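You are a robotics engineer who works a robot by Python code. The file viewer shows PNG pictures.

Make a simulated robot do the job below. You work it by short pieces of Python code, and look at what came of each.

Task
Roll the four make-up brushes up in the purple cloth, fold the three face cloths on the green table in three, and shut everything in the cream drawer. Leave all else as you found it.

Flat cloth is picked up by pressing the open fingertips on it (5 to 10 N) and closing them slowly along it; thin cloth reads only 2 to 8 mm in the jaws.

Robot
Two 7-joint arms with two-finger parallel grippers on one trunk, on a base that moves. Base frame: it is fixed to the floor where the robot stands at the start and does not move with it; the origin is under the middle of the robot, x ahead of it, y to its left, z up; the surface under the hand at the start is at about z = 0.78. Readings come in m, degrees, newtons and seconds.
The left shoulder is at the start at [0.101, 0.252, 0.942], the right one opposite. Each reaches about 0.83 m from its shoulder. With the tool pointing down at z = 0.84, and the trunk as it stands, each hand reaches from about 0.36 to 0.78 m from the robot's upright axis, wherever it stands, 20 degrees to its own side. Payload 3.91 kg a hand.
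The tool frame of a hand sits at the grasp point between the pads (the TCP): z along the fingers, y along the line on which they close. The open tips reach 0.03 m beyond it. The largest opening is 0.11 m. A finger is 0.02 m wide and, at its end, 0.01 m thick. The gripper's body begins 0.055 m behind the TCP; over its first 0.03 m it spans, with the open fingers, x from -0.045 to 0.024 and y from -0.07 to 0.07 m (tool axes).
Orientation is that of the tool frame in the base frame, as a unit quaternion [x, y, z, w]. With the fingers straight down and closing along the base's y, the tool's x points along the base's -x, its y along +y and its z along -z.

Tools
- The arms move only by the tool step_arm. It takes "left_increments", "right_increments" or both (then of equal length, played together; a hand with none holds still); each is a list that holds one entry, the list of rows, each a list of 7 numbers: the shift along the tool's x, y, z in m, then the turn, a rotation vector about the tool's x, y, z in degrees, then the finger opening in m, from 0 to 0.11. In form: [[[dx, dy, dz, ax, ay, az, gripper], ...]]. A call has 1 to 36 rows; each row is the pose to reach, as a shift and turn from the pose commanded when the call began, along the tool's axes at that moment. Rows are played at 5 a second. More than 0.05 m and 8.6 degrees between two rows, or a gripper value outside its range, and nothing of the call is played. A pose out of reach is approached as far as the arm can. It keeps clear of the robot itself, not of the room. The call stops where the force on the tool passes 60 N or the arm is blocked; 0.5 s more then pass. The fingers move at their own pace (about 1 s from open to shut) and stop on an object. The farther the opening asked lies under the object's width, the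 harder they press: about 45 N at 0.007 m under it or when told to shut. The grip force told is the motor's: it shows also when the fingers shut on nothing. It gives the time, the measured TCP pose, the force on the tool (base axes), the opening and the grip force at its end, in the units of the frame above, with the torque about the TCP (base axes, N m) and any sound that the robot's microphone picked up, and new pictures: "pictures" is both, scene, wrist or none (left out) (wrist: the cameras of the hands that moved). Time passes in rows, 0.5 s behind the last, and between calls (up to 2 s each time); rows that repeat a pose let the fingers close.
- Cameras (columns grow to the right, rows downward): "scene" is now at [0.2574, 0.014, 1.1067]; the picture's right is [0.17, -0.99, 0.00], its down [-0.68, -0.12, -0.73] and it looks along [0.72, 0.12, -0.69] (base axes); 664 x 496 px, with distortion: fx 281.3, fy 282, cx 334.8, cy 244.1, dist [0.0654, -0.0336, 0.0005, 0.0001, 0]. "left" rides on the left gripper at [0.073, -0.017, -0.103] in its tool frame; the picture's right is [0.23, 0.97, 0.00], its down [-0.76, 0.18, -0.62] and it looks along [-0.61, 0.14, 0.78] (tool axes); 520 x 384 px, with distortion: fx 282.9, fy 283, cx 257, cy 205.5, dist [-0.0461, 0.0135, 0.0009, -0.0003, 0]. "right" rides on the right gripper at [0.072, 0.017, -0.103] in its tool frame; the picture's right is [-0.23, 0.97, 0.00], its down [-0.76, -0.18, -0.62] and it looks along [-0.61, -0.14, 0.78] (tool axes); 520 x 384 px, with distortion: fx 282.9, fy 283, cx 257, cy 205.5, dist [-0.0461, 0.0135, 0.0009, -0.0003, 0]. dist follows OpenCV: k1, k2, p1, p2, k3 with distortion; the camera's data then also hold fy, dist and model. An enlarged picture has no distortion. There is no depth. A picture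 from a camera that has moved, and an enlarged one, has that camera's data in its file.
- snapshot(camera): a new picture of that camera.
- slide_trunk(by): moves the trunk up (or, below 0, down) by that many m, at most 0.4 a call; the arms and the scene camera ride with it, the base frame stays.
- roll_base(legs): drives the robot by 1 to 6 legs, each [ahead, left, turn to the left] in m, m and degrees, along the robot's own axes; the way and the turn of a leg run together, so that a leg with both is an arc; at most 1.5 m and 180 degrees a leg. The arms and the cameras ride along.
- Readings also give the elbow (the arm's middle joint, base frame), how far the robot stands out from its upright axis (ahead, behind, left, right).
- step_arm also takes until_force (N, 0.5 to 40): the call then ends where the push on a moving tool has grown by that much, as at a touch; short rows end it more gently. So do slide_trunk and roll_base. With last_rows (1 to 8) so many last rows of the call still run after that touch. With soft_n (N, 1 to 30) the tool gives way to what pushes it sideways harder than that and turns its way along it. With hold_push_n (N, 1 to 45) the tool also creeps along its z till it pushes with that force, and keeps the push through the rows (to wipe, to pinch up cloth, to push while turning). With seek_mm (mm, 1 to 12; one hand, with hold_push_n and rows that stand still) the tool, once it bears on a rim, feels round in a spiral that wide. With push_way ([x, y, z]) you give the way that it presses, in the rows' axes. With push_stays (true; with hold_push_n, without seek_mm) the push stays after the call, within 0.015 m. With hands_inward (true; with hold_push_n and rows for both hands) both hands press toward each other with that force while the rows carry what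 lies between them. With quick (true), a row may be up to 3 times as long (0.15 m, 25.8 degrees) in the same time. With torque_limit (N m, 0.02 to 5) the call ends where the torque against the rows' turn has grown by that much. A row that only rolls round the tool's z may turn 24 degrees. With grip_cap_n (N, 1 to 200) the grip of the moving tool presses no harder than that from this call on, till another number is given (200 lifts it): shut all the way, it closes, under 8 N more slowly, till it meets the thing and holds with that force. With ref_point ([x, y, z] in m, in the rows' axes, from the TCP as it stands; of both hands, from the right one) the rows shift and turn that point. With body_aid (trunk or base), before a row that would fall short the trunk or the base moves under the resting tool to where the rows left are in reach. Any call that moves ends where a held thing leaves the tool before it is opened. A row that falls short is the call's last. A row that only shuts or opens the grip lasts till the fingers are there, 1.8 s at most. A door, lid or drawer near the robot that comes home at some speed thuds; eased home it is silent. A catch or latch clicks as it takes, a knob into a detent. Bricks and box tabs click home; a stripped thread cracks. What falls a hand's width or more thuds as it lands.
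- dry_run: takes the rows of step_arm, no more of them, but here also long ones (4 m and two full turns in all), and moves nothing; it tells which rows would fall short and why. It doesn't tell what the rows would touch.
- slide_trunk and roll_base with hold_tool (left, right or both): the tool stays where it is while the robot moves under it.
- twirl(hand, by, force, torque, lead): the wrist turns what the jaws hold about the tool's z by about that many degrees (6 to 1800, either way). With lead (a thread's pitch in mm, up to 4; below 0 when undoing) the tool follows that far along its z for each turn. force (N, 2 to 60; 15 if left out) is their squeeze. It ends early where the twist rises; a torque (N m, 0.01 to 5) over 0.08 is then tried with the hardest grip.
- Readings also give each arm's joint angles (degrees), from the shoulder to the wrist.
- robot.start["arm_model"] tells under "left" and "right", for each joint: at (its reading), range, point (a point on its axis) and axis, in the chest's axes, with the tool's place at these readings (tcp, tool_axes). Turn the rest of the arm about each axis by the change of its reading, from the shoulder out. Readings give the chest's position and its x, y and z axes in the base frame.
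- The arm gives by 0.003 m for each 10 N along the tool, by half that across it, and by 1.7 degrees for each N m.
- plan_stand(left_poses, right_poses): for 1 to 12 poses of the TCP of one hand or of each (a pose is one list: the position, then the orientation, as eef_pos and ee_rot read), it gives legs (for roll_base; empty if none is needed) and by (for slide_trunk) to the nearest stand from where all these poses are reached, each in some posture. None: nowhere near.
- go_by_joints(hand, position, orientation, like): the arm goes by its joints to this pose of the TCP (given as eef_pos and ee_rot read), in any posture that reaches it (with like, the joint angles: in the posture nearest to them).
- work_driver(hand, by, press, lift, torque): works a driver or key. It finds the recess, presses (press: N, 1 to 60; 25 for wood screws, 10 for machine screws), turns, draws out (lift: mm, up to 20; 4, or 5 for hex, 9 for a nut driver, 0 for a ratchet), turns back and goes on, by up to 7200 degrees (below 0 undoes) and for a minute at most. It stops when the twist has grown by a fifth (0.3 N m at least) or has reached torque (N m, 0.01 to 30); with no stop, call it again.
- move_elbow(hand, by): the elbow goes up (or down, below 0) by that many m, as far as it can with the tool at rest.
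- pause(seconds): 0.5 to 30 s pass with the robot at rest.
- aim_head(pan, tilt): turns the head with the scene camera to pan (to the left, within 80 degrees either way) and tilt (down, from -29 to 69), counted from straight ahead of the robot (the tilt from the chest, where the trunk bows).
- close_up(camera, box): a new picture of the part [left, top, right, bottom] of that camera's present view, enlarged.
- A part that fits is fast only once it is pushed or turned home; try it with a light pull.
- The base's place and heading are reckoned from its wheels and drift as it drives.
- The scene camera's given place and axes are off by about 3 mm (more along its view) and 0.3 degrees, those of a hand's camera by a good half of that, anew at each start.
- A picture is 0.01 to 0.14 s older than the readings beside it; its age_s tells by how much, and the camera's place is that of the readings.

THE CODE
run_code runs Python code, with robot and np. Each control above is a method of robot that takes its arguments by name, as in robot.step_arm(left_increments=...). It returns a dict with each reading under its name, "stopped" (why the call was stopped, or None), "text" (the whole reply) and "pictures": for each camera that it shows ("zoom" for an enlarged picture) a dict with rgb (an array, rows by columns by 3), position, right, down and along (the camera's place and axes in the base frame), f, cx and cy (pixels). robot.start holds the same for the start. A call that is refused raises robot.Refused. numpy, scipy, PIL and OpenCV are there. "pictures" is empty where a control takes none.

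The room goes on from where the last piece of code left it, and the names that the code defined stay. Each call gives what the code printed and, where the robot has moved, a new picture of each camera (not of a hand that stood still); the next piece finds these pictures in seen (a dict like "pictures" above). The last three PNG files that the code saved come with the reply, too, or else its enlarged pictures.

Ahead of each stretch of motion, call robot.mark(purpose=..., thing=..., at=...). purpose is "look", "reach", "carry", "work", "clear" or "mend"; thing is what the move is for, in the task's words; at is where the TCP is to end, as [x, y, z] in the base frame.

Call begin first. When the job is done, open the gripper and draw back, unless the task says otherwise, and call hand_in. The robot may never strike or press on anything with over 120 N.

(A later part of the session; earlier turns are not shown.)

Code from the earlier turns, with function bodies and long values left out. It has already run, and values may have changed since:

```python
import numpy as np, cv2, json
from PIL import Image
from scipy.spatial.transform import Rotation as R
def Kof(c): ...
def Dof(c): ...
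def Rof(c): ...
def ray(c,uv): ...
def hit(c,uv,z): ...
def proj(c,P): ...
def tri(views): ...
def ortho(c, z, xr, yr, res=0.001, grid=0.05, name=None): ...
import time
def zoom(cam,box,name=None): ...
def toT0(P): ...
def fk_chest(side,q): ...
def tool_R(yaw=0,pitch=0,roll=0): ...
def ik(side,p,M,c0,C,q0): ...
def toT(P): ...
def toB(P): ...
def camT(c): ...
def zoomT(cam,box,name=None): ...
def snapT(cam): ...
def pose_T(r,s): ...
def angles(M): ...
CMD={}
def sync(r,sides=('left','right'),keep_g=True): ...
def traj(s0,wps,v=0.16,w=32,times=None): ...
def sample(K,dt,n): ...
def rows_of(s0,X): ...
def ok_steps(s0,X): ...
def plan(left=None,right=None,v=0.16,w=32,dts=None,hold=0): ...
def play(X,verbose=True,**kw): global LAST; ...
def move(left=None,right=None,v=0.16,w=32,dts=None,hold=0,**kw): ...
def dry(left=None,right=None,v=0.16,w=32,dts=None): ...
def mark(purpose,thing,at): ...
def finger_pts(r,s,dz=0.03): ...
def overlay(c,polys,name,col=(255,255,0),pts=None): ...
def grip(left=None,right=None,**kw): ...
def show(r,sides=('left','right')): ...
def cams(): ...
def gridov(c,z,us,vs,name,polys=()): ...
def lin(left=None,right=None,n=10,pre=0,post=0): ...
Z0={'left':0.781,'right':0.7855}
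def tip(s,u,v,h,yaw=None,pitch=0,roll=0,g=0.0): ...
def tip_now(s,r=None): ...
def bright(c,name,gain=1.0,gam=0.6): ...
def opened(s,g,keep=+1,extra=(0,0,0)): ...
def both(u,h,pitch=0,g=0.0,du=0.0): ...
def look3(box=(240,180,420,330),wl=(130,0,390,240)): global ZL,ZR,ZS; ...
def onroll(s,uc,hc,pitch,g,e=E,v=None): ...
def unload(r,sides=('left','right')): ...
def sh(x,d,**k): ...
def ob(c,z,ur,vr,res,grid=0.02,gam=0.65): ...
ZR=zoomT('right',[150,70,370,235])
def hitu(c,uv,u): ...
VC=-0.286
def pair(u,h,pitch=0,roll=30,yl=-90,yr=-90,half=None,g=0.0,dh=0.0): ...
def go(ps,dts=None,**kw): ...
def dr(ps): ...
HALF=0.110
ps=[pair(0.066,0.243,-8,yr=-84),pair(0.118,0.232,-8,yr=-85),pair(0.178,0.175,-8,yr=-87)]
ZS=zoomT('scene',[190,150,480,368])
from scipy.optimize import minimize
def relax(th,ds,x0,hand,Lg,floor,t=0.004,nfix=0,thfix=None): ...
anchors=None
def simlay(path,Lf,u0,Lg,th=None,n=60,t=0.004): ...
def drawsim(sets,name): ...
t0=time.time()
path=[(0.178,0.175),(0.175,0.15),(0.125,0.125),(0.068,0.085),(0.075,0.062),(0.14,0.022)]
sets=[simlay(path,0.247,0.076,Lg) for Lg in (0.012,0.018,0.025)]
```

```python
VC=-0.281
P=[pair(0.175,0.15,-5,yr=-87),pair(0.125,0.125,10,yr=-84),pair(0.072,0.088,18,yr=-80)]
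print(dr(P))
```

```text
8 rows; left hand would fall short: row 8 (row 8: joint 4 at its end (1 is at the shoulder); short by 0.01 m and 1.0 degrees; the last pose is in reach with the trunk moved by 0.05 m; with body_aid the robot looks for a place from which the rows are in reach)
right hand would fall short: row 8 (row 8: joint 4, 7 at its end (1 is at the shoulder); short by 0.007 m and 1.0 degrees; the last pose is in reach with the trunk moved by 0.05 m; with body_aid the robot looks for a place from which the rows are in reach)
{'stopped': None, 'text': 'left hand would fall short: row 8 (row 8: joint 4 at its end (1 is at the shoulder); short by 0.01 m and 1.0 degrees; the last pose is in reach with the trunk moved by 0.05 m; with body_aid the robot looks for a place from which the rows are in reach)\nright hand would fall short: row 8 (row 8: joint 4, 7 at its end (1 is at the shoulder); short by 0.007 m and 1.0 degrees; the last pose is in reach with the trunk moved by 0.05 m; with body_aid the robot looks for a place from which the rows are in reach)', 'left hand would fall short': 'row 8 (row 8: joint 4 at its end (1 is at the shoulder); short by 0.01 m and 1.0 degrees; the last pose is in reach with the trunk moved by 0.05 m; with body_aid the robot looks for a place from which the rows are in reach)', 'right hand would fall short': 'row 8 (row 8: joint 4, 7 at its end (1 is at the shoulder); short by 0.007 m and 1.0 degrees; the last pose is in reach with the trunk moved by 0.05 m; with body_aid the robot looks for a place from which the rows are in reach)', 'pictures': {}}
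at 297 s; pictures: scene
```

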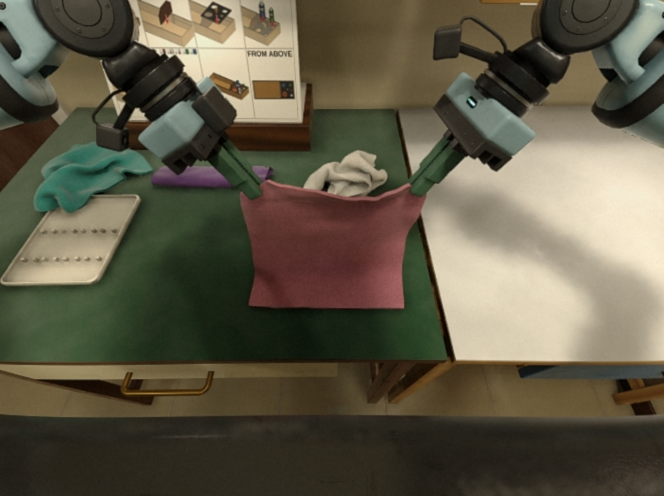

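```python
for pt,yr in ((10,-80),(5,-80),(0,-80),(5,-76)):
    P=[pair(0.175,0.15,-5,yr=-87),pair(0.125,0.125,pt/2,yr=-84),pair(0.072,0.088,pt,yr=yr),pair(0.072,0.07,pt-5,yr=yr)]
    r=dr(P)
anchors=None
for Lg in (0.016,0.02,0.025):
    out=simlay([(0.178,0.175),(0.175,0.15),(0.125,0.125),(0.072,0.088),(0.072,0.07)],0.2475,0.076,Lg)
    print(Lg,[round(P[0].max(),3) for P in out])
drawsim([out],'a.png')
```

```text
8 rows; every row is in reach
8 rows; every row is in reach
8 rows; every row is in reach
8 rows; every row is in reach
0.016 [np.float64(0.178), np.float64(0.185), np.float64(0.184), np.float64(0.16), np.float64(0.162)]
0.02 [np.float64(0.178), np.float64(0.186), np.float64(0.186), np.float64(0.159), np.float64(0.158)]
0.025 [np.float64(0.178), np.float64(0.189), np.float64(0.188), np.float64(0.166), np.float64(0.161)]
at 297 s; pictures: scene, a.png
```

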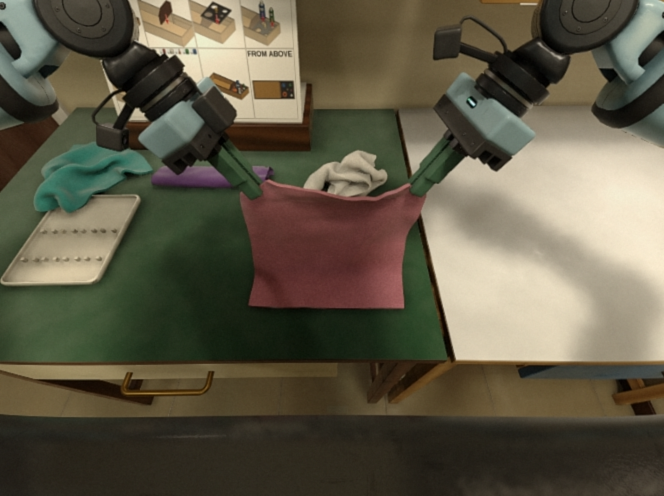

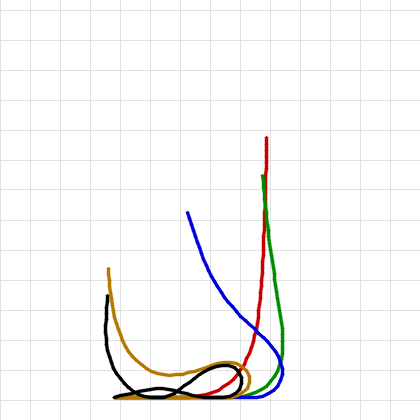

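```python
P=[pair(0.175,0.15,-5,yr=-87),pair(0.125,0.125,4,yr=-84),pair(0.072,0.088,8,yr=-80)]
mark('work','pink face cloth',P[-1][1])
r=go(P,dts=[0.5,0.8,1.0])
look3(box=(220,210,440,375))
```

```text
left p [ 0.0678 -0.1561  0.8948] ang [-89.9   8.  -30. ] F [ 0.   0.1 -0.2] gap 0.0046 gf 25.9 q [121  58 -96 139  81 -55  -6]
right p [ 0.0677 -0.4058  0.8991] ang [-80.    7.9  30.1] F [-0.   0.4 -0.2] gap 0.0032 gf 24.6 q [104  56 -76 138  80 -66 163]
  t 299.2 stopped:  []
at 299 s; pictures: scene, right, left, a.png, b.png, c.png
```

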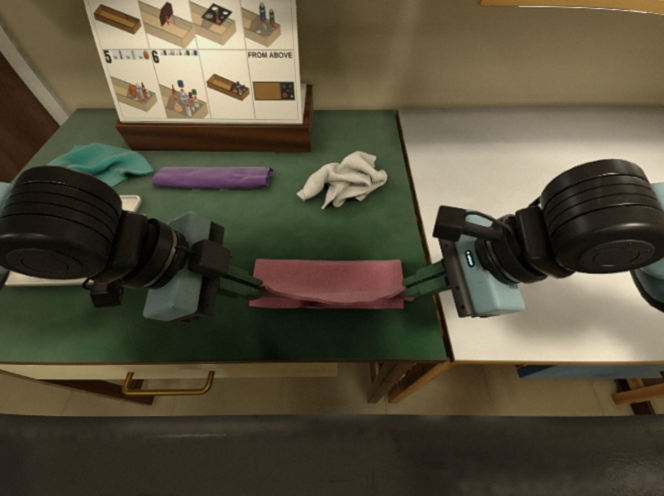

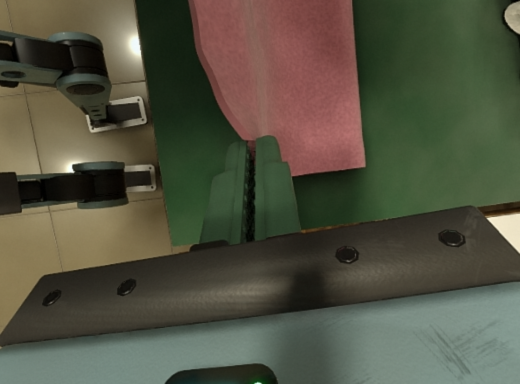

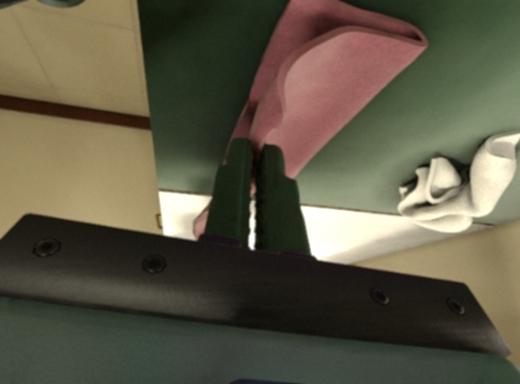

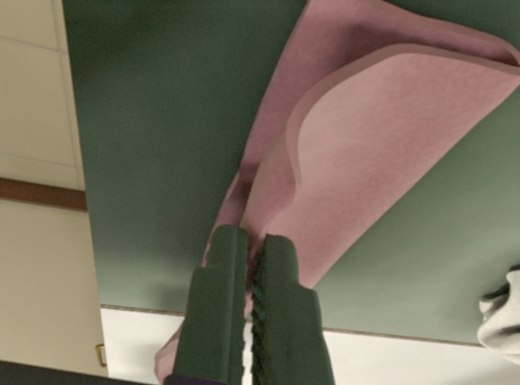

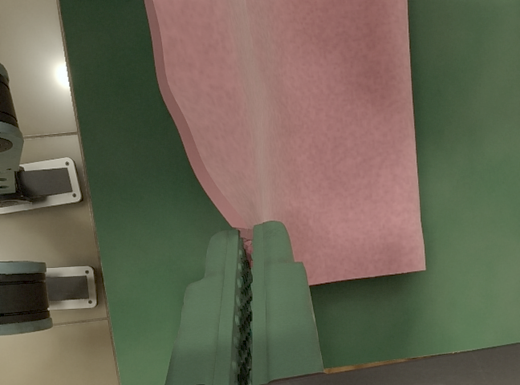

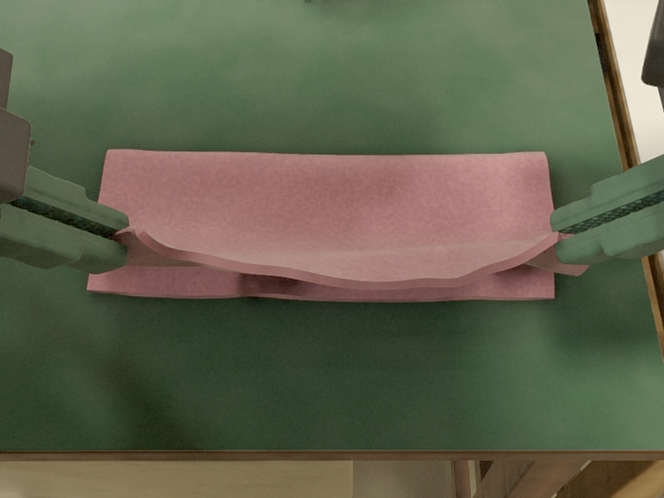

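```python
print('far fold scene',hit(ZS,[(108,151),(330,155),(545,153)],0.792))
print('near edge scene',hit(ZS,[(87,291),(330,300),(554,297)],0.784))
print('right cam fold',hit(ZR,[(425,270),(408,10)],0.792))
FL=snapT('left');print('left cam',hit(FL,[(427,44)],0.79), hit(FL,[(290,2)],0.784))
print(tri([(FL,(427,44)),(ZS,(108,152))]))
print(tri([(ZR,(425,270)),(ZS,(545,153))]))
```

```text
far fold scene [[ 0.1741 -0.1366  0.792 ]
 [ 0.1707 -0.2744  0.792 ]
 [ 0.1717 -0.4077  0.792 ]]
near edge scene [[ 0.0853 -0.1367  0.784 ]
 [ 0.0794 -0.275   0.784 ]
 [ 0.0808 -0.4019  0.784 ]]
right cam fold [[ 0.1708 -0.4083  0.792 ]
 [ 0.1702 -0.2786  0.792 ]]
left cam [[ 0.1725 -0.1369  0.79  ]] [[ 0.0824 -0.1402  0.784 ]]
(array([ 0.1731, -0.1366,  0.7906]), array([0.0009, 0.0009]))
(array([ 0.1717, -0.4081,  0.7912]), array([0.0005, 0.0005]))
at 299 s; pictures: none, as the robot has not moved
```

```python
for yl in (-90,-80,-70):
    P=[pair(0.076,0.066,2,yr=-80,half=0.112),pair(0.108,0.055,-10,28,yl=(yl-90)/2,yr=-84,half=0.113),pair(0.138,0.028,-22,25,yl=yl,yr=-90,half=0.113)]
    r=dr(P)
    print(tool_R(yl,-22,-25).round(2))
print(tool_R(-90,-22,25).round(2))
```

```text
8 rows; every row is in reach
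[[-0.    0.93 -0.37]
 [ 0.91 -0.16 -0.39]
 [-0.42 -0.34 -0.84]]
8 rows; every row is in reach
[[-0.16  0.91 -0.37]
 [ 0.92  0.   -0.39]
 [-0.36 -0.41 -0.84]]
9 rows; every row is in reach
[[-0.32  0.87 -0.37]
 [ 0.91  0.16 -0.39]
 [-0.28 -0.46 -0.84]]
[[-0.    0.93 -0.37]
 [ 0.91  0.16  0.39]
 [ 0.42 -0.34 -0.84]]
at 299 s; pictures: scene
```

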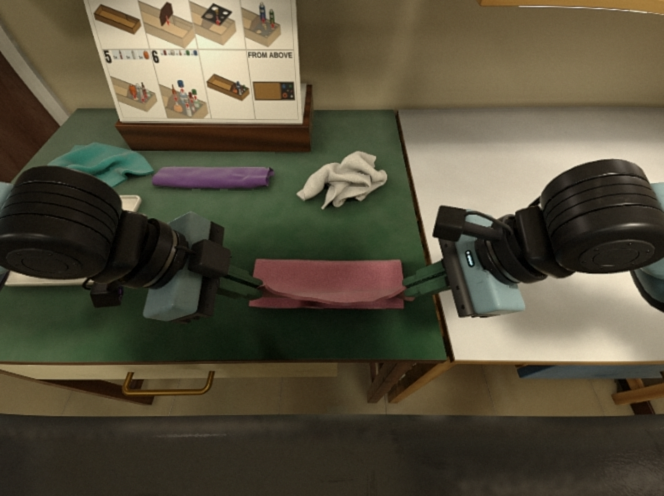

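```python
P=[pair(0.076,0.066,2,yr=-80,half=0.112),pair(0.108,0.055,-12,28,yl=-85,yr=-84,half=0.113),pair(0.138,0.028,-26,25,yl=-79,yr=-90,half=0.113)]
r=dr(P)
if 'every row' in r['text']:
    mark('work','pink face cloth',P[-1][1])
    r=go(P,dts=[0.6,0.7,0.8])
    look3(box=(220,210,440,375))
```

```text
8 rows; every row is in reach
left p [ 0.1515 -0.1572  0.8334] ang [-79.  -25.8 -25.2] F [-0.4 -0.4  0.1] gap 0.0046 gf 25.8 q [115  38 -98  93 121 -77 -36]
right p [ 0.1511 -0.4049  0.8385] ang [-89.9 -25.6  25. ] F [ 0.1  0.7 -0.1] gap 0.0031 gf 24.7 q [104  37 -82  93 112 -86 137]
  t 302.1 stopped:  []
at 302 s; pictures: scene, right, left, a.png, b.png, c.png
```

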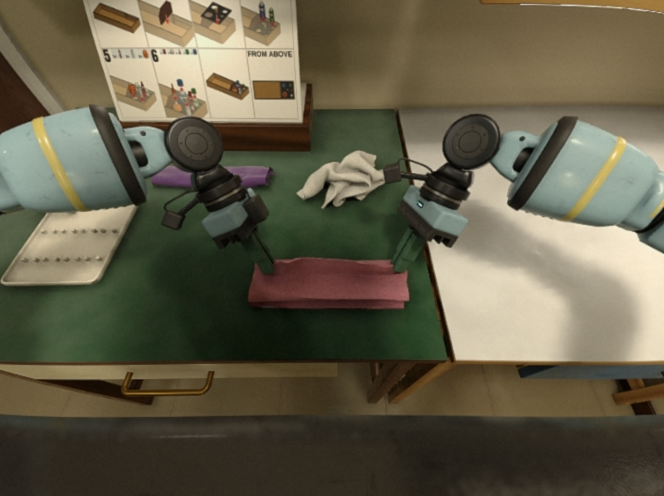

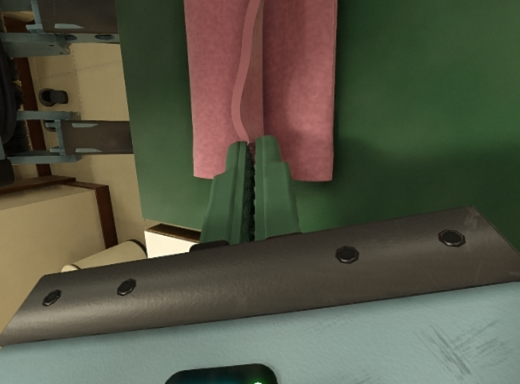

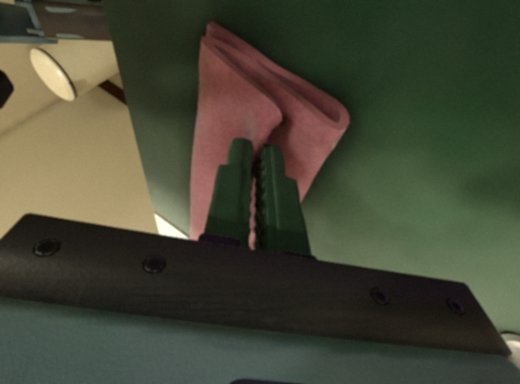

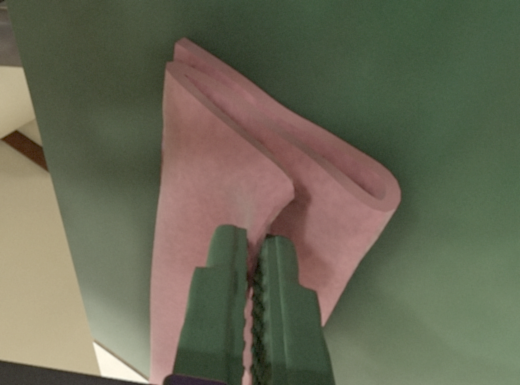

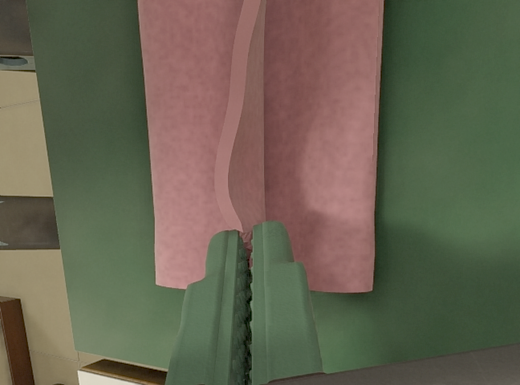

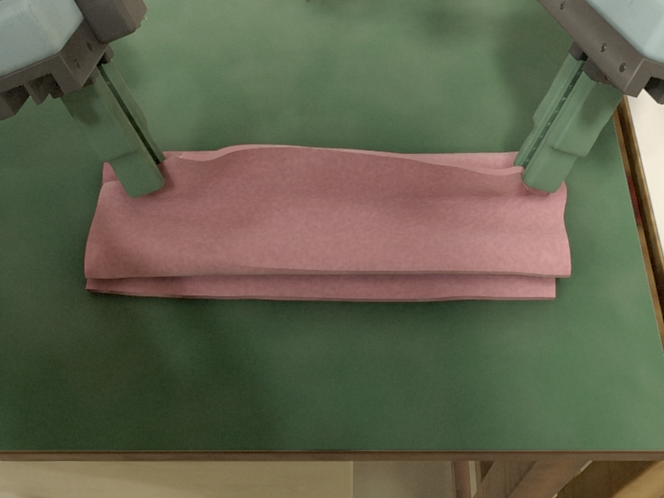

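```python
L1=opened('left',0.024,keep=(-1,0,0));R1=opened('right',0.024,keep=(-1,0,0))
print(L1,R1)
L2=sh(L1,(0.03,0,-0.002));R2=sh(R1,(0.03,0,-0.002))
L3=tip('left',0.25,-0.175,0.12,yaw=-70,pitch=0,roll=-20,g=0.03);R3=tip('right',0.25,-0.39,0.12,yaw=-70,pitch=0,roll=20,g=0.03)
r=dry(left=[L1,L2,L3],right=[R1,R2,R3])
if 'every row' in r['text']:
    mark('clear','pink face cloth',R3)
    r=move(left=[L1,L2,L3],right=[R1,R2,R3],dts=[0.6,0.5,1.2])
    ZS=zoomT('scene',(220,210,440,375));bright(ZS,'a.png')
    ZW=zoomT('scene',(285,135,405,225));bright(ZW,'b.png')
```

```text
[  0.1609  -0.1567   0.8283 -79.     -26.     -25.       0.024 ] [  0.161   -0.4034   0.8336 -90.     -26.      25.       0.024 ]
10 rows; every row is in reach
left p [ 0.2501 -0.1648  0.9298] ang [-69.9  -0.  -20.1] F [-0.2  0.1 -0.1] gap 0.0295 gf 0.1 q [130  35 -99  90 109 -70 -18]
right p [ 0.2507 -0.4006  0.9339] ang [-70.  -0.  20.] F [ 0.1  0.2 -0.2] gap 0.03 gf 0.1 q [116  34 -79  89  98 -82 125]
  t 305.1 stopped:  []
at 305 s; pictures: scene, right, left, a.png, b.png
```

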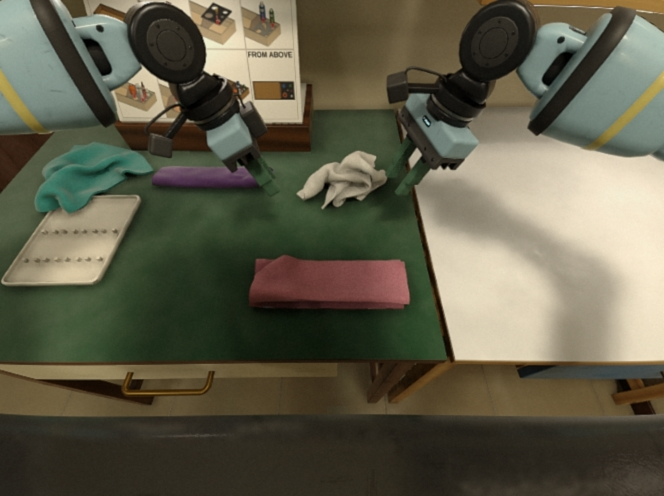

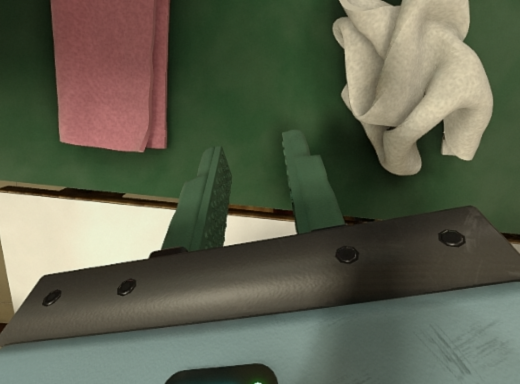

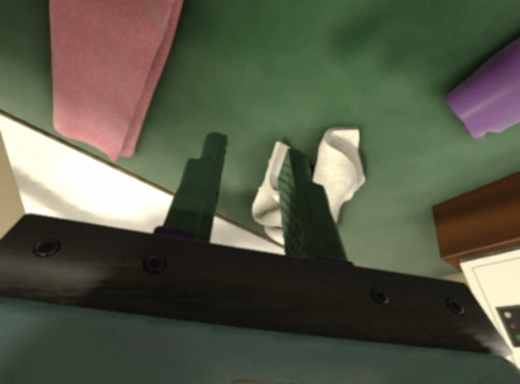

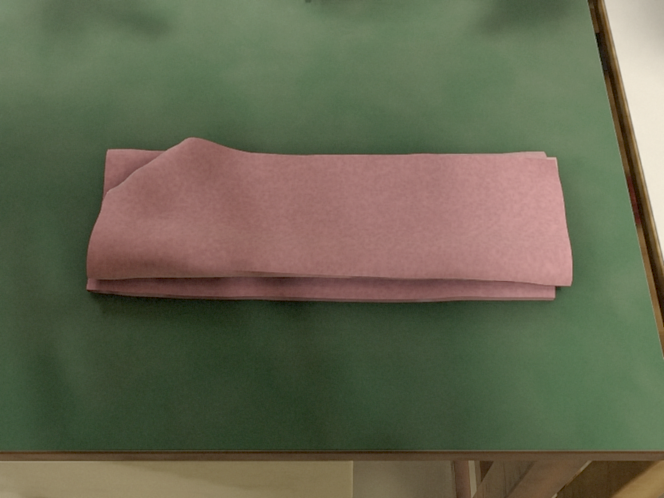

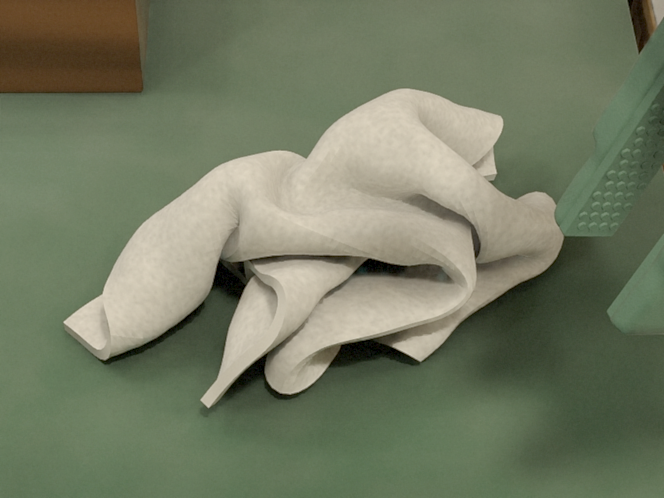

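```python
Z1=zoomT('scene',(235,235,345,318));bright(Z1,'a.png')
Z2=zoomT('left',(30,0,230,150));bright(Z2,'b.png')
Z3=zoomT('right',(300,0,520,190));bright(Z3,'c.png')
print(hit(ZS,[(108,190),(190,139),(255,153),(556,158),(572,283),(88,275),(107,151)],0.795))
```

```text
[[ 0.1445 -0.142   0.795 ]
 [ 0.1805 -0.1873  0.795 ]
 [ 0.1702 -0.2283  0.795 ]
 [ 0.1659 -0.4128  0.795 ]
 [ 0.0844 -0.41    0.795 ]
 [ 0.0901 -0.1393  0.795 ]
 [ 0.1719 -0.1371  0.795 ]]
at 305 s; pictures: a.png, b.png, c.png
```

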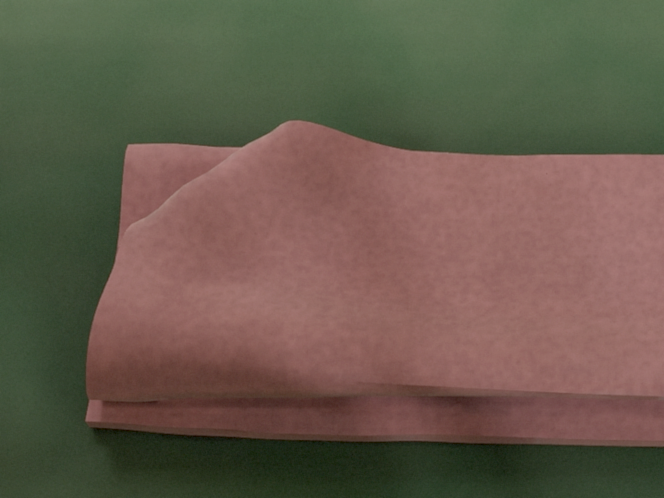

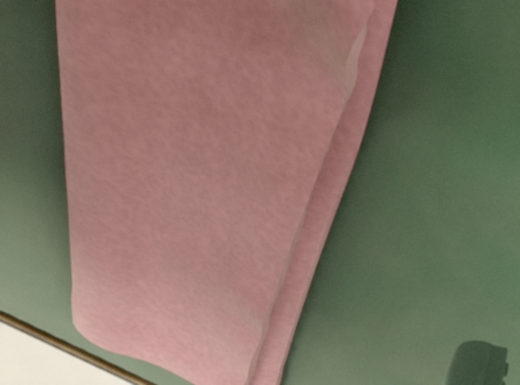

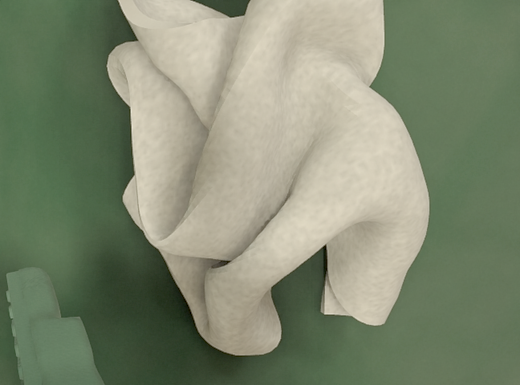

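```python
ZW=zoomT('scene',(290,140,400,222))
def sharp(c,name,s=2,gam=1.0,k=1.5):
    im=np.array(c['rgb']).astype(np.float32)
    im=cv2.resize(im,None,fx=s,fy=s,interpolation=cv2.INTER_CUBIC)
    g=cv2.GaussianBlur(im,(0,0),1.2);bl=cv2.GaussianBlur(im,(0,0),10)
    o=g+k*(g-bl)
    Image.fromarray(np.clip(o,0,255).astype(np.uint8)).save(name)
sharp(ZW,'a.png')
ZWL=zoomT('left',(235,110,385,240));sharp(ZWL,'b.png')
ZWR=zoomT('right',(310,0,520,190));sharp(ZWR,'c.png')
print(ZW['rgb'].shape,ZWL['rgb'].shape,ZWR['rgb'].shape)
```

```text
(498, 664, 3) (385, 520, 3) (385, 520, 3)
at 305 s; pictures: a.png, b.png, c.png
```

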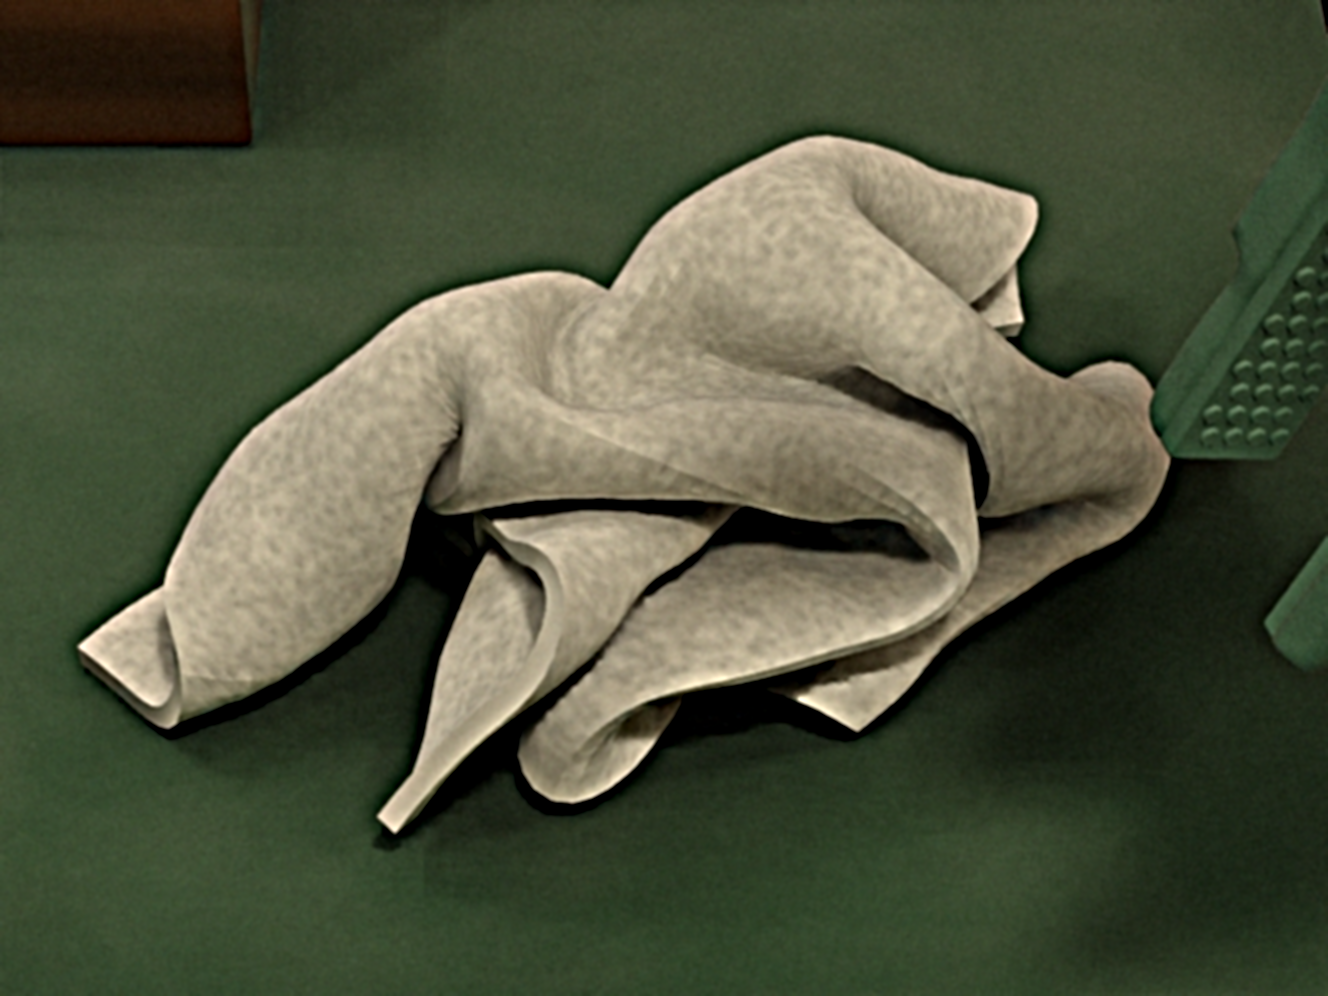

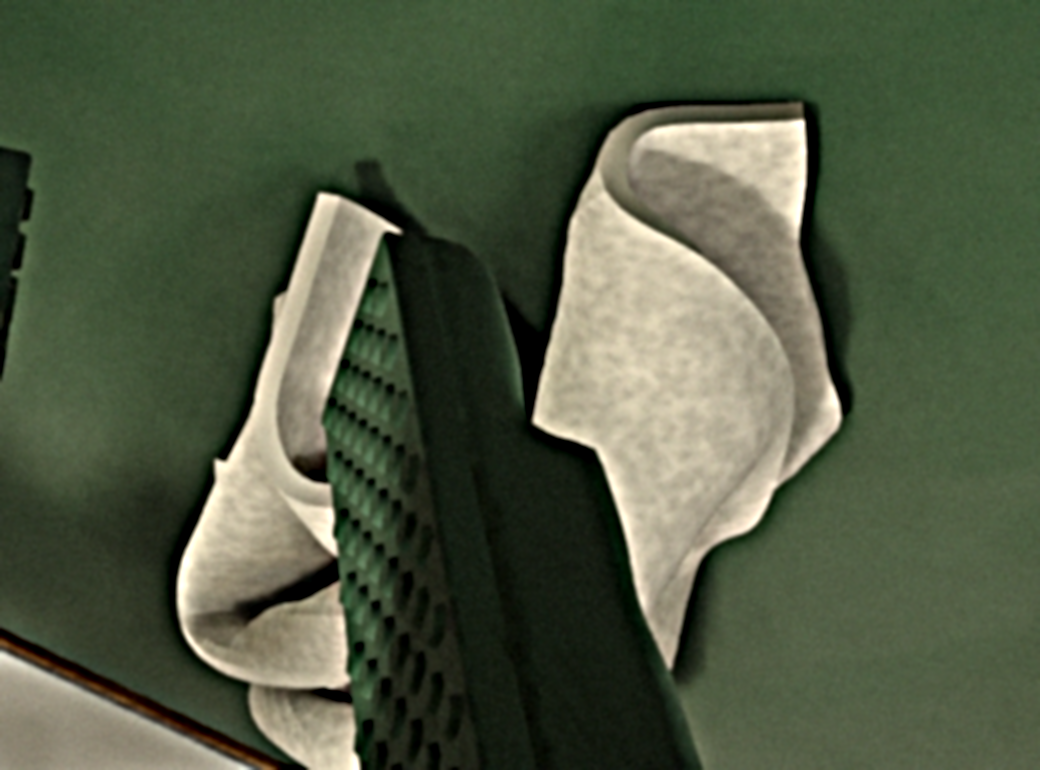

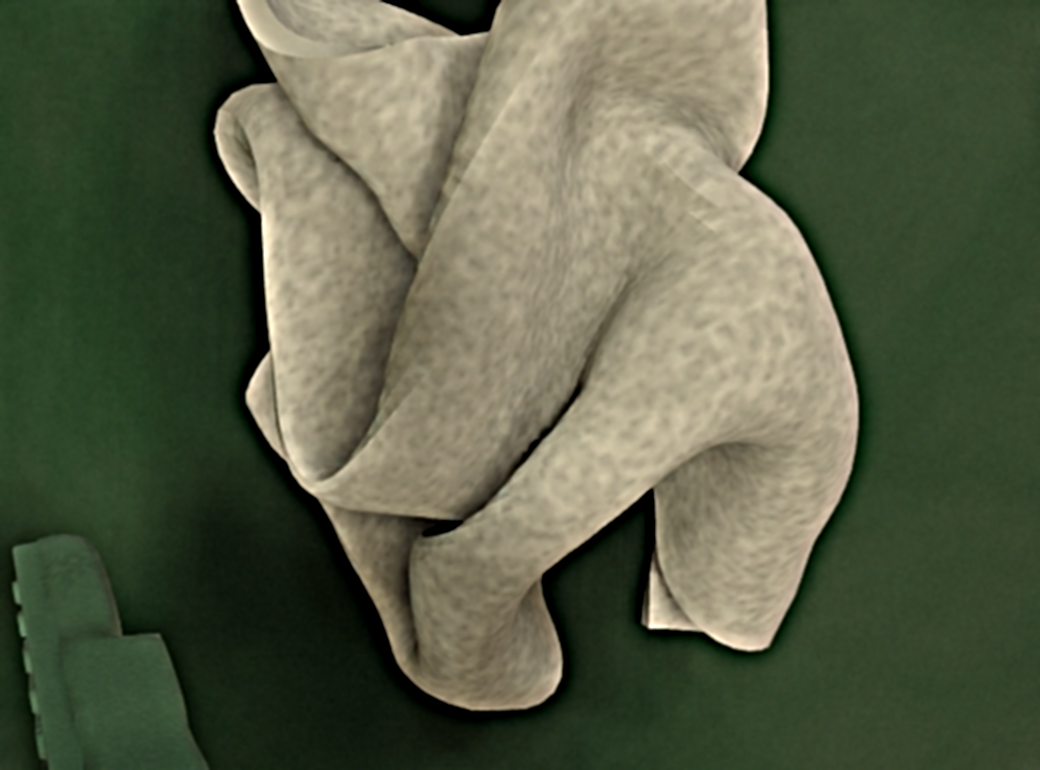

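```python
def h2(p): return (p[0]/2,p[1]/2)
print('B tip',tri([(ZW,h2((388,825))),(ZWL,h2((326,195)))]))
print('A tip',tri([(ZW,h2((80,655))),(ZWL,h2((803,112)))]))
print('C tip',tri([(ZW,h2((858,730))),(ZWR,h2((247,398)))]))
print('D tip',tri([(ZW,h2((1022,325))),(ZWR,h2((646,626)))]))
def dens(P,n=40):
    P=np.array(P,float);t=np.r_[0,np.cumsum(np.linalg.norm(np.diff(P,axis=0),axis=1))];s=np.linspace(0,t[-1],n)
    return np.c_[np.interp(s,t,P[:,0]),np.interp(s,t,P[:,1])]
def curve3(c1,P1,c2,P2,k=0.5):
    Q=dens(P2,200)*k;out=[]
    for p in P1:
        best=min(((tri([(c1,tuple(np.array(p)*k)),(c2,tuple(q))])) for q in Q),key=lambda x:x[1][0]+0)
        out.append(np.r_[best[0],best[1][0]])
    return np.array(out)
print('upper edge');print(curve3(ZW,[(388,825),(425,785),(480,740),(530,690),(550,620),(530,555),(485,522)],ZWL,[(326,195),(300,280),(275,370),(268,430),(290,485),(330,497)]))
print('lower edge');print(curve3(ZW,[(415,770),(428,720),(440,665)],ZWL,[(335,195),(365,210),(400,232)]))
print('lower on table',hit(ZW,[h2((415,770)),h2((428,720)),h2((440,665)),h2((465,600)),h2((490,550))],0.783))
print('A edge');print(curve3(ZW,[(80,655),(120,688),(165,720),(182,690),(172,630),(168,585)],ZWL,[(803,112),(680,115),(630,135),(617,175),(650,225),(720,270),(775,340)]))
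```

```text
B tip (array([ 0.3006, -0.2562,  0.7891]), array([0.0032, 0.0032]))
A tip (array([ 0.3525, -0.1968,  0.7801]), array([0.0028, 0.0028]))
C tip (array([ 0.3261, -0.3435,  0.7901]), array([0.0011, 0.0011]))
D tip (array([ 0.4354, -0.383 ,  0.7916]), array([0.0017, 0.0017]))
upper edge
[[ 0.2989 -0.2577  0.7954  0.    ]
 [ 0.3013 -0.2644  0.803   0.    ]
 [ 0.3051 -0.2741  0.8102  0.    ]
 [ 0.3104 -0.2828  0.817   0.    ]
 [ 0.322  -0.2863  0.8223  0.    ]
 [ 0.327  -0.282   0.8281  0.0036]
 [ 0.3235 -0.2739  0.8366  0.0054]]
lower edge
[[ 0.3192 -0.2603  0.7826  0.0037]
 [ 0.3215 -0.261   0.787   0.0084]
 [ 0.3238 -0.2613  0.7924  0.0133]]
lower on table [[ 0.3236 -0.2616  0.783 ]
 [ 0.3362 -0.2638  0.783 ]
 [ 0.3504 -0.2658  0.783 ]
 [ 0.3677 -0.2704  0.783 ]
 [ 0.3813 -0.2751  0.783 ]]
A edge
[[ 0.3234 -0.2035  0.8128  0.    ]
 [ 0.3256 -0.2093  0.8022  0.0001]
 [ 0.3655 -0.2105  0.7529  0.    ]
 [ 0.3365 -0.2188  0.7906  0.0001]
 [ 0.3462 -0.2169  0.7963  0.0001]
 [ 0.3552 -0.2158  0.7988  0.0001]]
at 305 s; pictures: none, as the robot has not moved
```

```python
print('A',hit(ZW,h2((80,655)),0.783),hit(ZWL,h2((803,112)),0.783))
print('C',hit(ZW,h2((858,730)),0.784),hit(ZWR,h2((247,398)),0.784))
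print('D',hit(ZW,h2((1022,325)),0.783),hit(ZWR,h2((646,626)),0.783))
print(ZW['position'],ZWL['position'],ZWR['position'])
for z in (0.783,0.787,0.79,0.795):
    print(z,hit(ZW,h2((388,825)),z),hit(ZWL,h2((326,195)),z))
print('B lower edge L',hit(ZWL,h2((400,232)),0.783),'shadow',hit(ZWL,h2((365,162)),0.78),hit(ZW,h2((385,843)),0.78))
ims=[ob(c,0.786,(0.27,0.48),(-0.42,-0.16),0.0005) for c in (ZW,ZWL,ZWR)]
Image.fromarray(np.hstack(ims)).save('a.png')
```

```text
A [ 0.3533 -0.198   0.783 ] [ 0.3477 -0.1932  0.783 ]
C [ 0.3325 -0.3433  0.784 ] [ 0.3276 -0.344   0.784 ]
D [ 0.4466 -0.3834  0.783 ] [ 0.441  -0.3852  0.783 ]
[-0.1083 -0.2834  1.2434] [ 0.2096 -0.0711  1.0053] [ 0.2419 -0.3673  1.0556]
0.783 [ 0.3101 -0.257   0.783 ] [ 0.3001 -0.2585  0.783 ]
0.787 [ 0.3065 -0.2572  0.787 ] [ 0.2984 -0.2551  0.787 ]
0.79 [ 0.3038 -0.2574  0.79  ] [ 0.2972 -0.2526  0.79  ]
0.795 [ 0.2992 -0.2576  0.795 ] [ 0.2952 -0.2483  0.795 ]
B lower edge L [ 0.3154 -0.2567  0.783 ] shadow [ 0.3021 -0.25    0.78  ] [ 0.3085 -0.2563  0.78  ]
at 305 s; pictures: a.png
```

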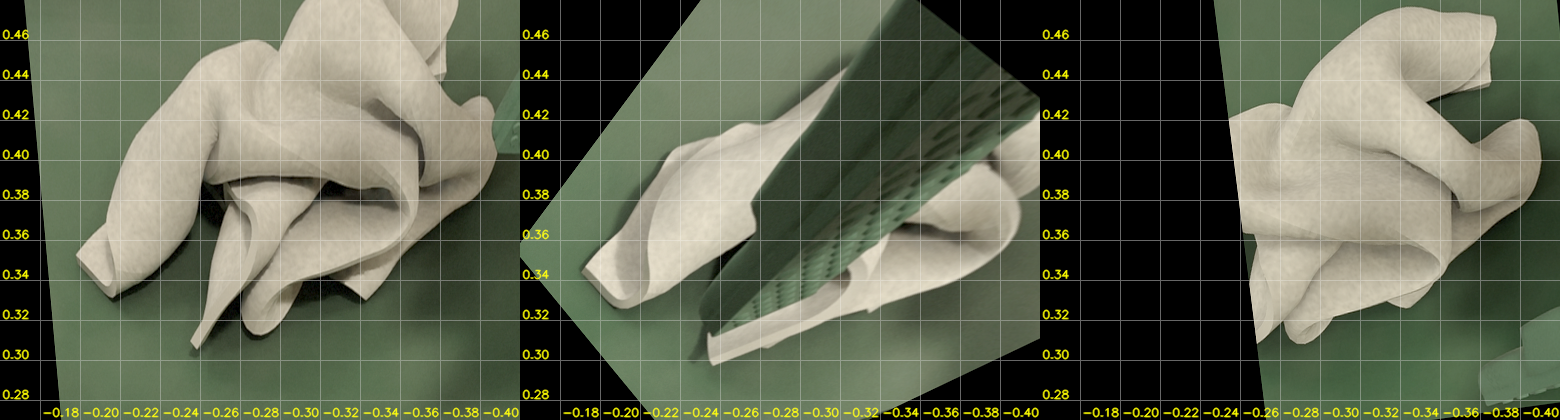

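```python
def frame(az,tilt,twist=0,flip=False):
    a=np.radians(az);t=np.radians(tilt)
    f=np.array([np.sin(t)*np.cos(a),np.sin(t)*np.sin(a),-np.cos(t)])
    y=np.array([-np.sin(a),np.cos(a),0.])
    y=R.from_rotvec(f*np.radians(twist)).apply(y)
    if flip: y=-y
    return np.c_[np.cross(y,f),y,f]
def at(s,p,M,g,dz=None):
    "fingertip centre at p (u,v,h)"
    q=np.array([p[0],p[1],Z0[s]+p[2]])-M[:,2]*0.03
    return np.r_[q,angles(M),g]
def corners(x,g=None):
    M=tool_R(*x[3:6]);g=x[6] if g is None else g
    return np.array([x[:3]+M@np.array([a,sg*(g/2+b),0.03]) for sg in (1,-1) for a in (-0.01,0.01) for b in (0,0.01)])
def camlow(x,s):
    M=tool_R(*x[3:6]);return x[:3]+M@np.array([0.073,-0.017 if s=='left' else 0.017,-0.103])
M=frame(-35,40,25);print(M.round(2),angles(M))
G=at('left',(0.3085,-0.262,0.015),M,0.03)
print(corners(G).round(4),camlow(G,'left'))
PG=G.copy();PG[:3]-=M[:,2]*0.045
r=dry(left=[PG,G])
```

```text
[[-0.33  0.79  0.53]
 [ 0.74  0.56 -0.37]
 [-0.58  0.27 -0.77]] [-67.4291  31.772  -25.7009]
[[ 0.3235 -0.2611  0.8059]
 [ 0.3314 -0.2555  0.8086]
 [ 0.317  -0.2462  0.7942]
 [ 0.3249 -0.2406  0.797 ]
 [ 0.3    -0.2778  0.7978]
 [ 0.2921 -0.2834  0.795 ]
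 [ 0.2935 -0.2629  0.7861]
 [ 0.2856 -0.2685  0.7834]] [ 0.2013 -0.1681  0.8507]
9 rows; every row is in reach
at 305 s; pictures: scene
```

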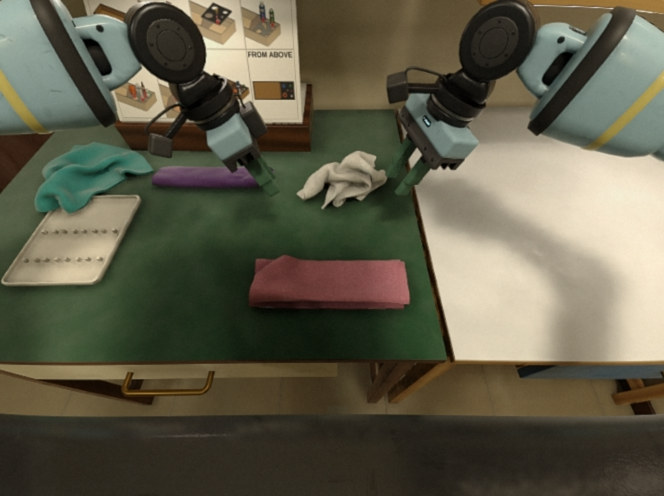

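```python
M=frame(-14,40,12);print(M.round(2),angles(M))
GB=at('left',(0.3095,-0.260,0.0115),M,0.028)
print(corners(GB).round(4),camlow(GB,'left'))
PG=GB.copy();PG[:3]-=M[:,2]*0.04
RS=tip('right',0.28,-0.43,0.14,yaw=-5,pitch=5,roll=42,g=0.04)
r=dry(left=[PG],right=[RS])
if 'every row' in r['text']:
    mark('reach','white face cloth',PG)
    r=move(left=[PG],right=[RS],dts=[2.0])
    ZL=zoomT('left',(150,20,370,183));ZS=zoomT('scene',(280,140,400,230))
    overlay(ZL,[corners(GB)[[0,1,3,2]],corners(GB)[[4,5,7,6]]]+finger_pts(r,'left'),'a.png');bright(ZS,'b.png')
```

```text
[[-0.68  0.39  0.62]
 [ 0.38  0.91 -0.16]
 [-0.63  0.13 -0.77]] [-30.0288  38.5864 -11.4749]
[[ 0.3217 -0.2511  0.8007]
 [ 0.3257 -0.242   0.802 ]
 [ 0.3082 -0.2434  0.7881]
 [ 0.3121 -0.2343  0.7894]
 [ 0.3108 -0.2766  0.7969]
 [ 0.3069 -0.2857  0.7956]
 [ 0.2973 -0.2689  0.7843]
 [ 0.2933 -0.278   0.783 ]] [ 0.1705 -0.2268  0.8462]
13 rows; every row is in reach
left p [ 0.2657 -0.2495  0.8469] ang [-29.9  38.7 -11.4] F [ 0.1  0.2 -0.2] gap 0.0295 gf 0.0 q [ 124   22 -110  105   45  -62   75]
right p [ 0.2776 -0.4503  0.9477] ang [-5.   4.9 42.2] F [ 0.   0.2 -0.1] gap 0.04 gf 0.1 q [104  44 -64  88 106 -72  45]
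  t 308.2 stopped:  []
at 308 s; pictures: scene, right, left, a.png, b.png
```

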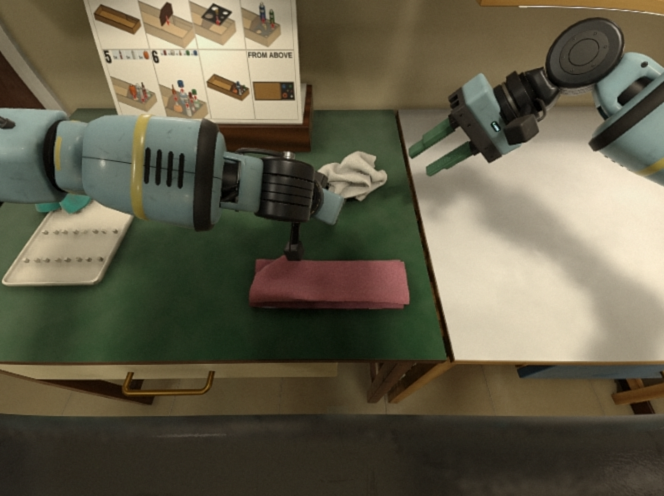

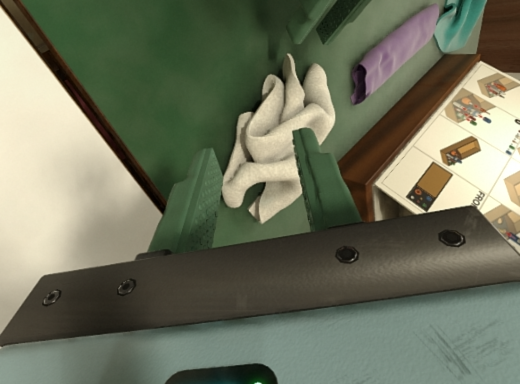

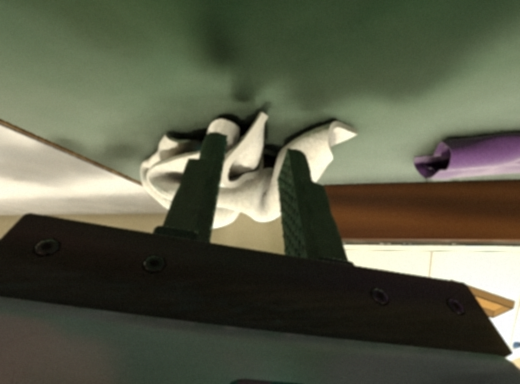

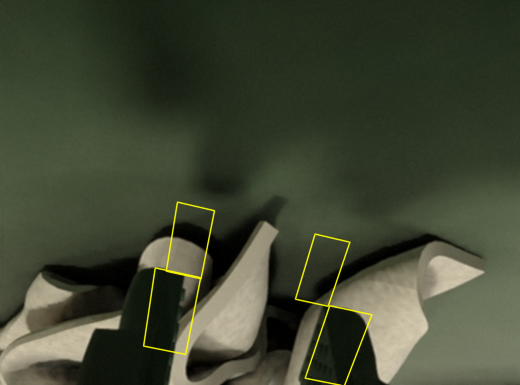

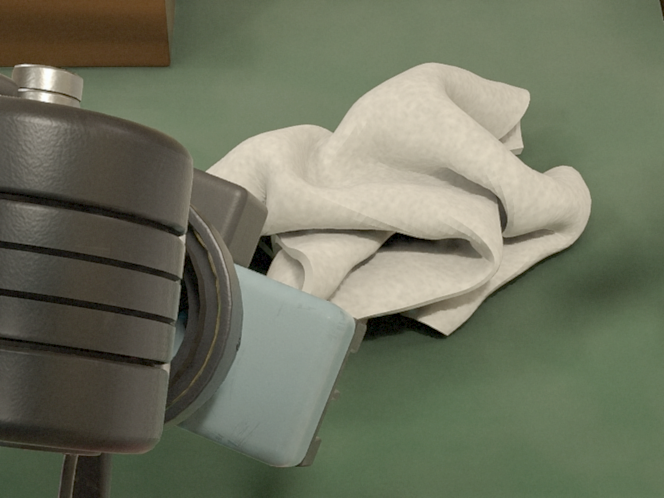

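```python
ZR=zoomT('right',(220,25,360,128));sharp(ZR,'a.png');sharp(ZL,'b.png')
print(tri([(ZL,(269,226)),(ZWL,h2((326,195)))]))
print('loop front',hit(ZL,(172,238),0.785))
print('lower edge',hit(ZL,[(270,260),(268,300)],0.783))
```

```text
(array([ 0.2976, -0.2535,  0.7899]), array([0.0007, 0.0007]))
loop front [ 0.308  -0.2847  0.785 ]
lower edge [[ 0.331  -0.2605  0.783 ]
 [ 0.3614 -0.2675  0.783 ]]
at 308 s; pictures: a.png, b.png
```

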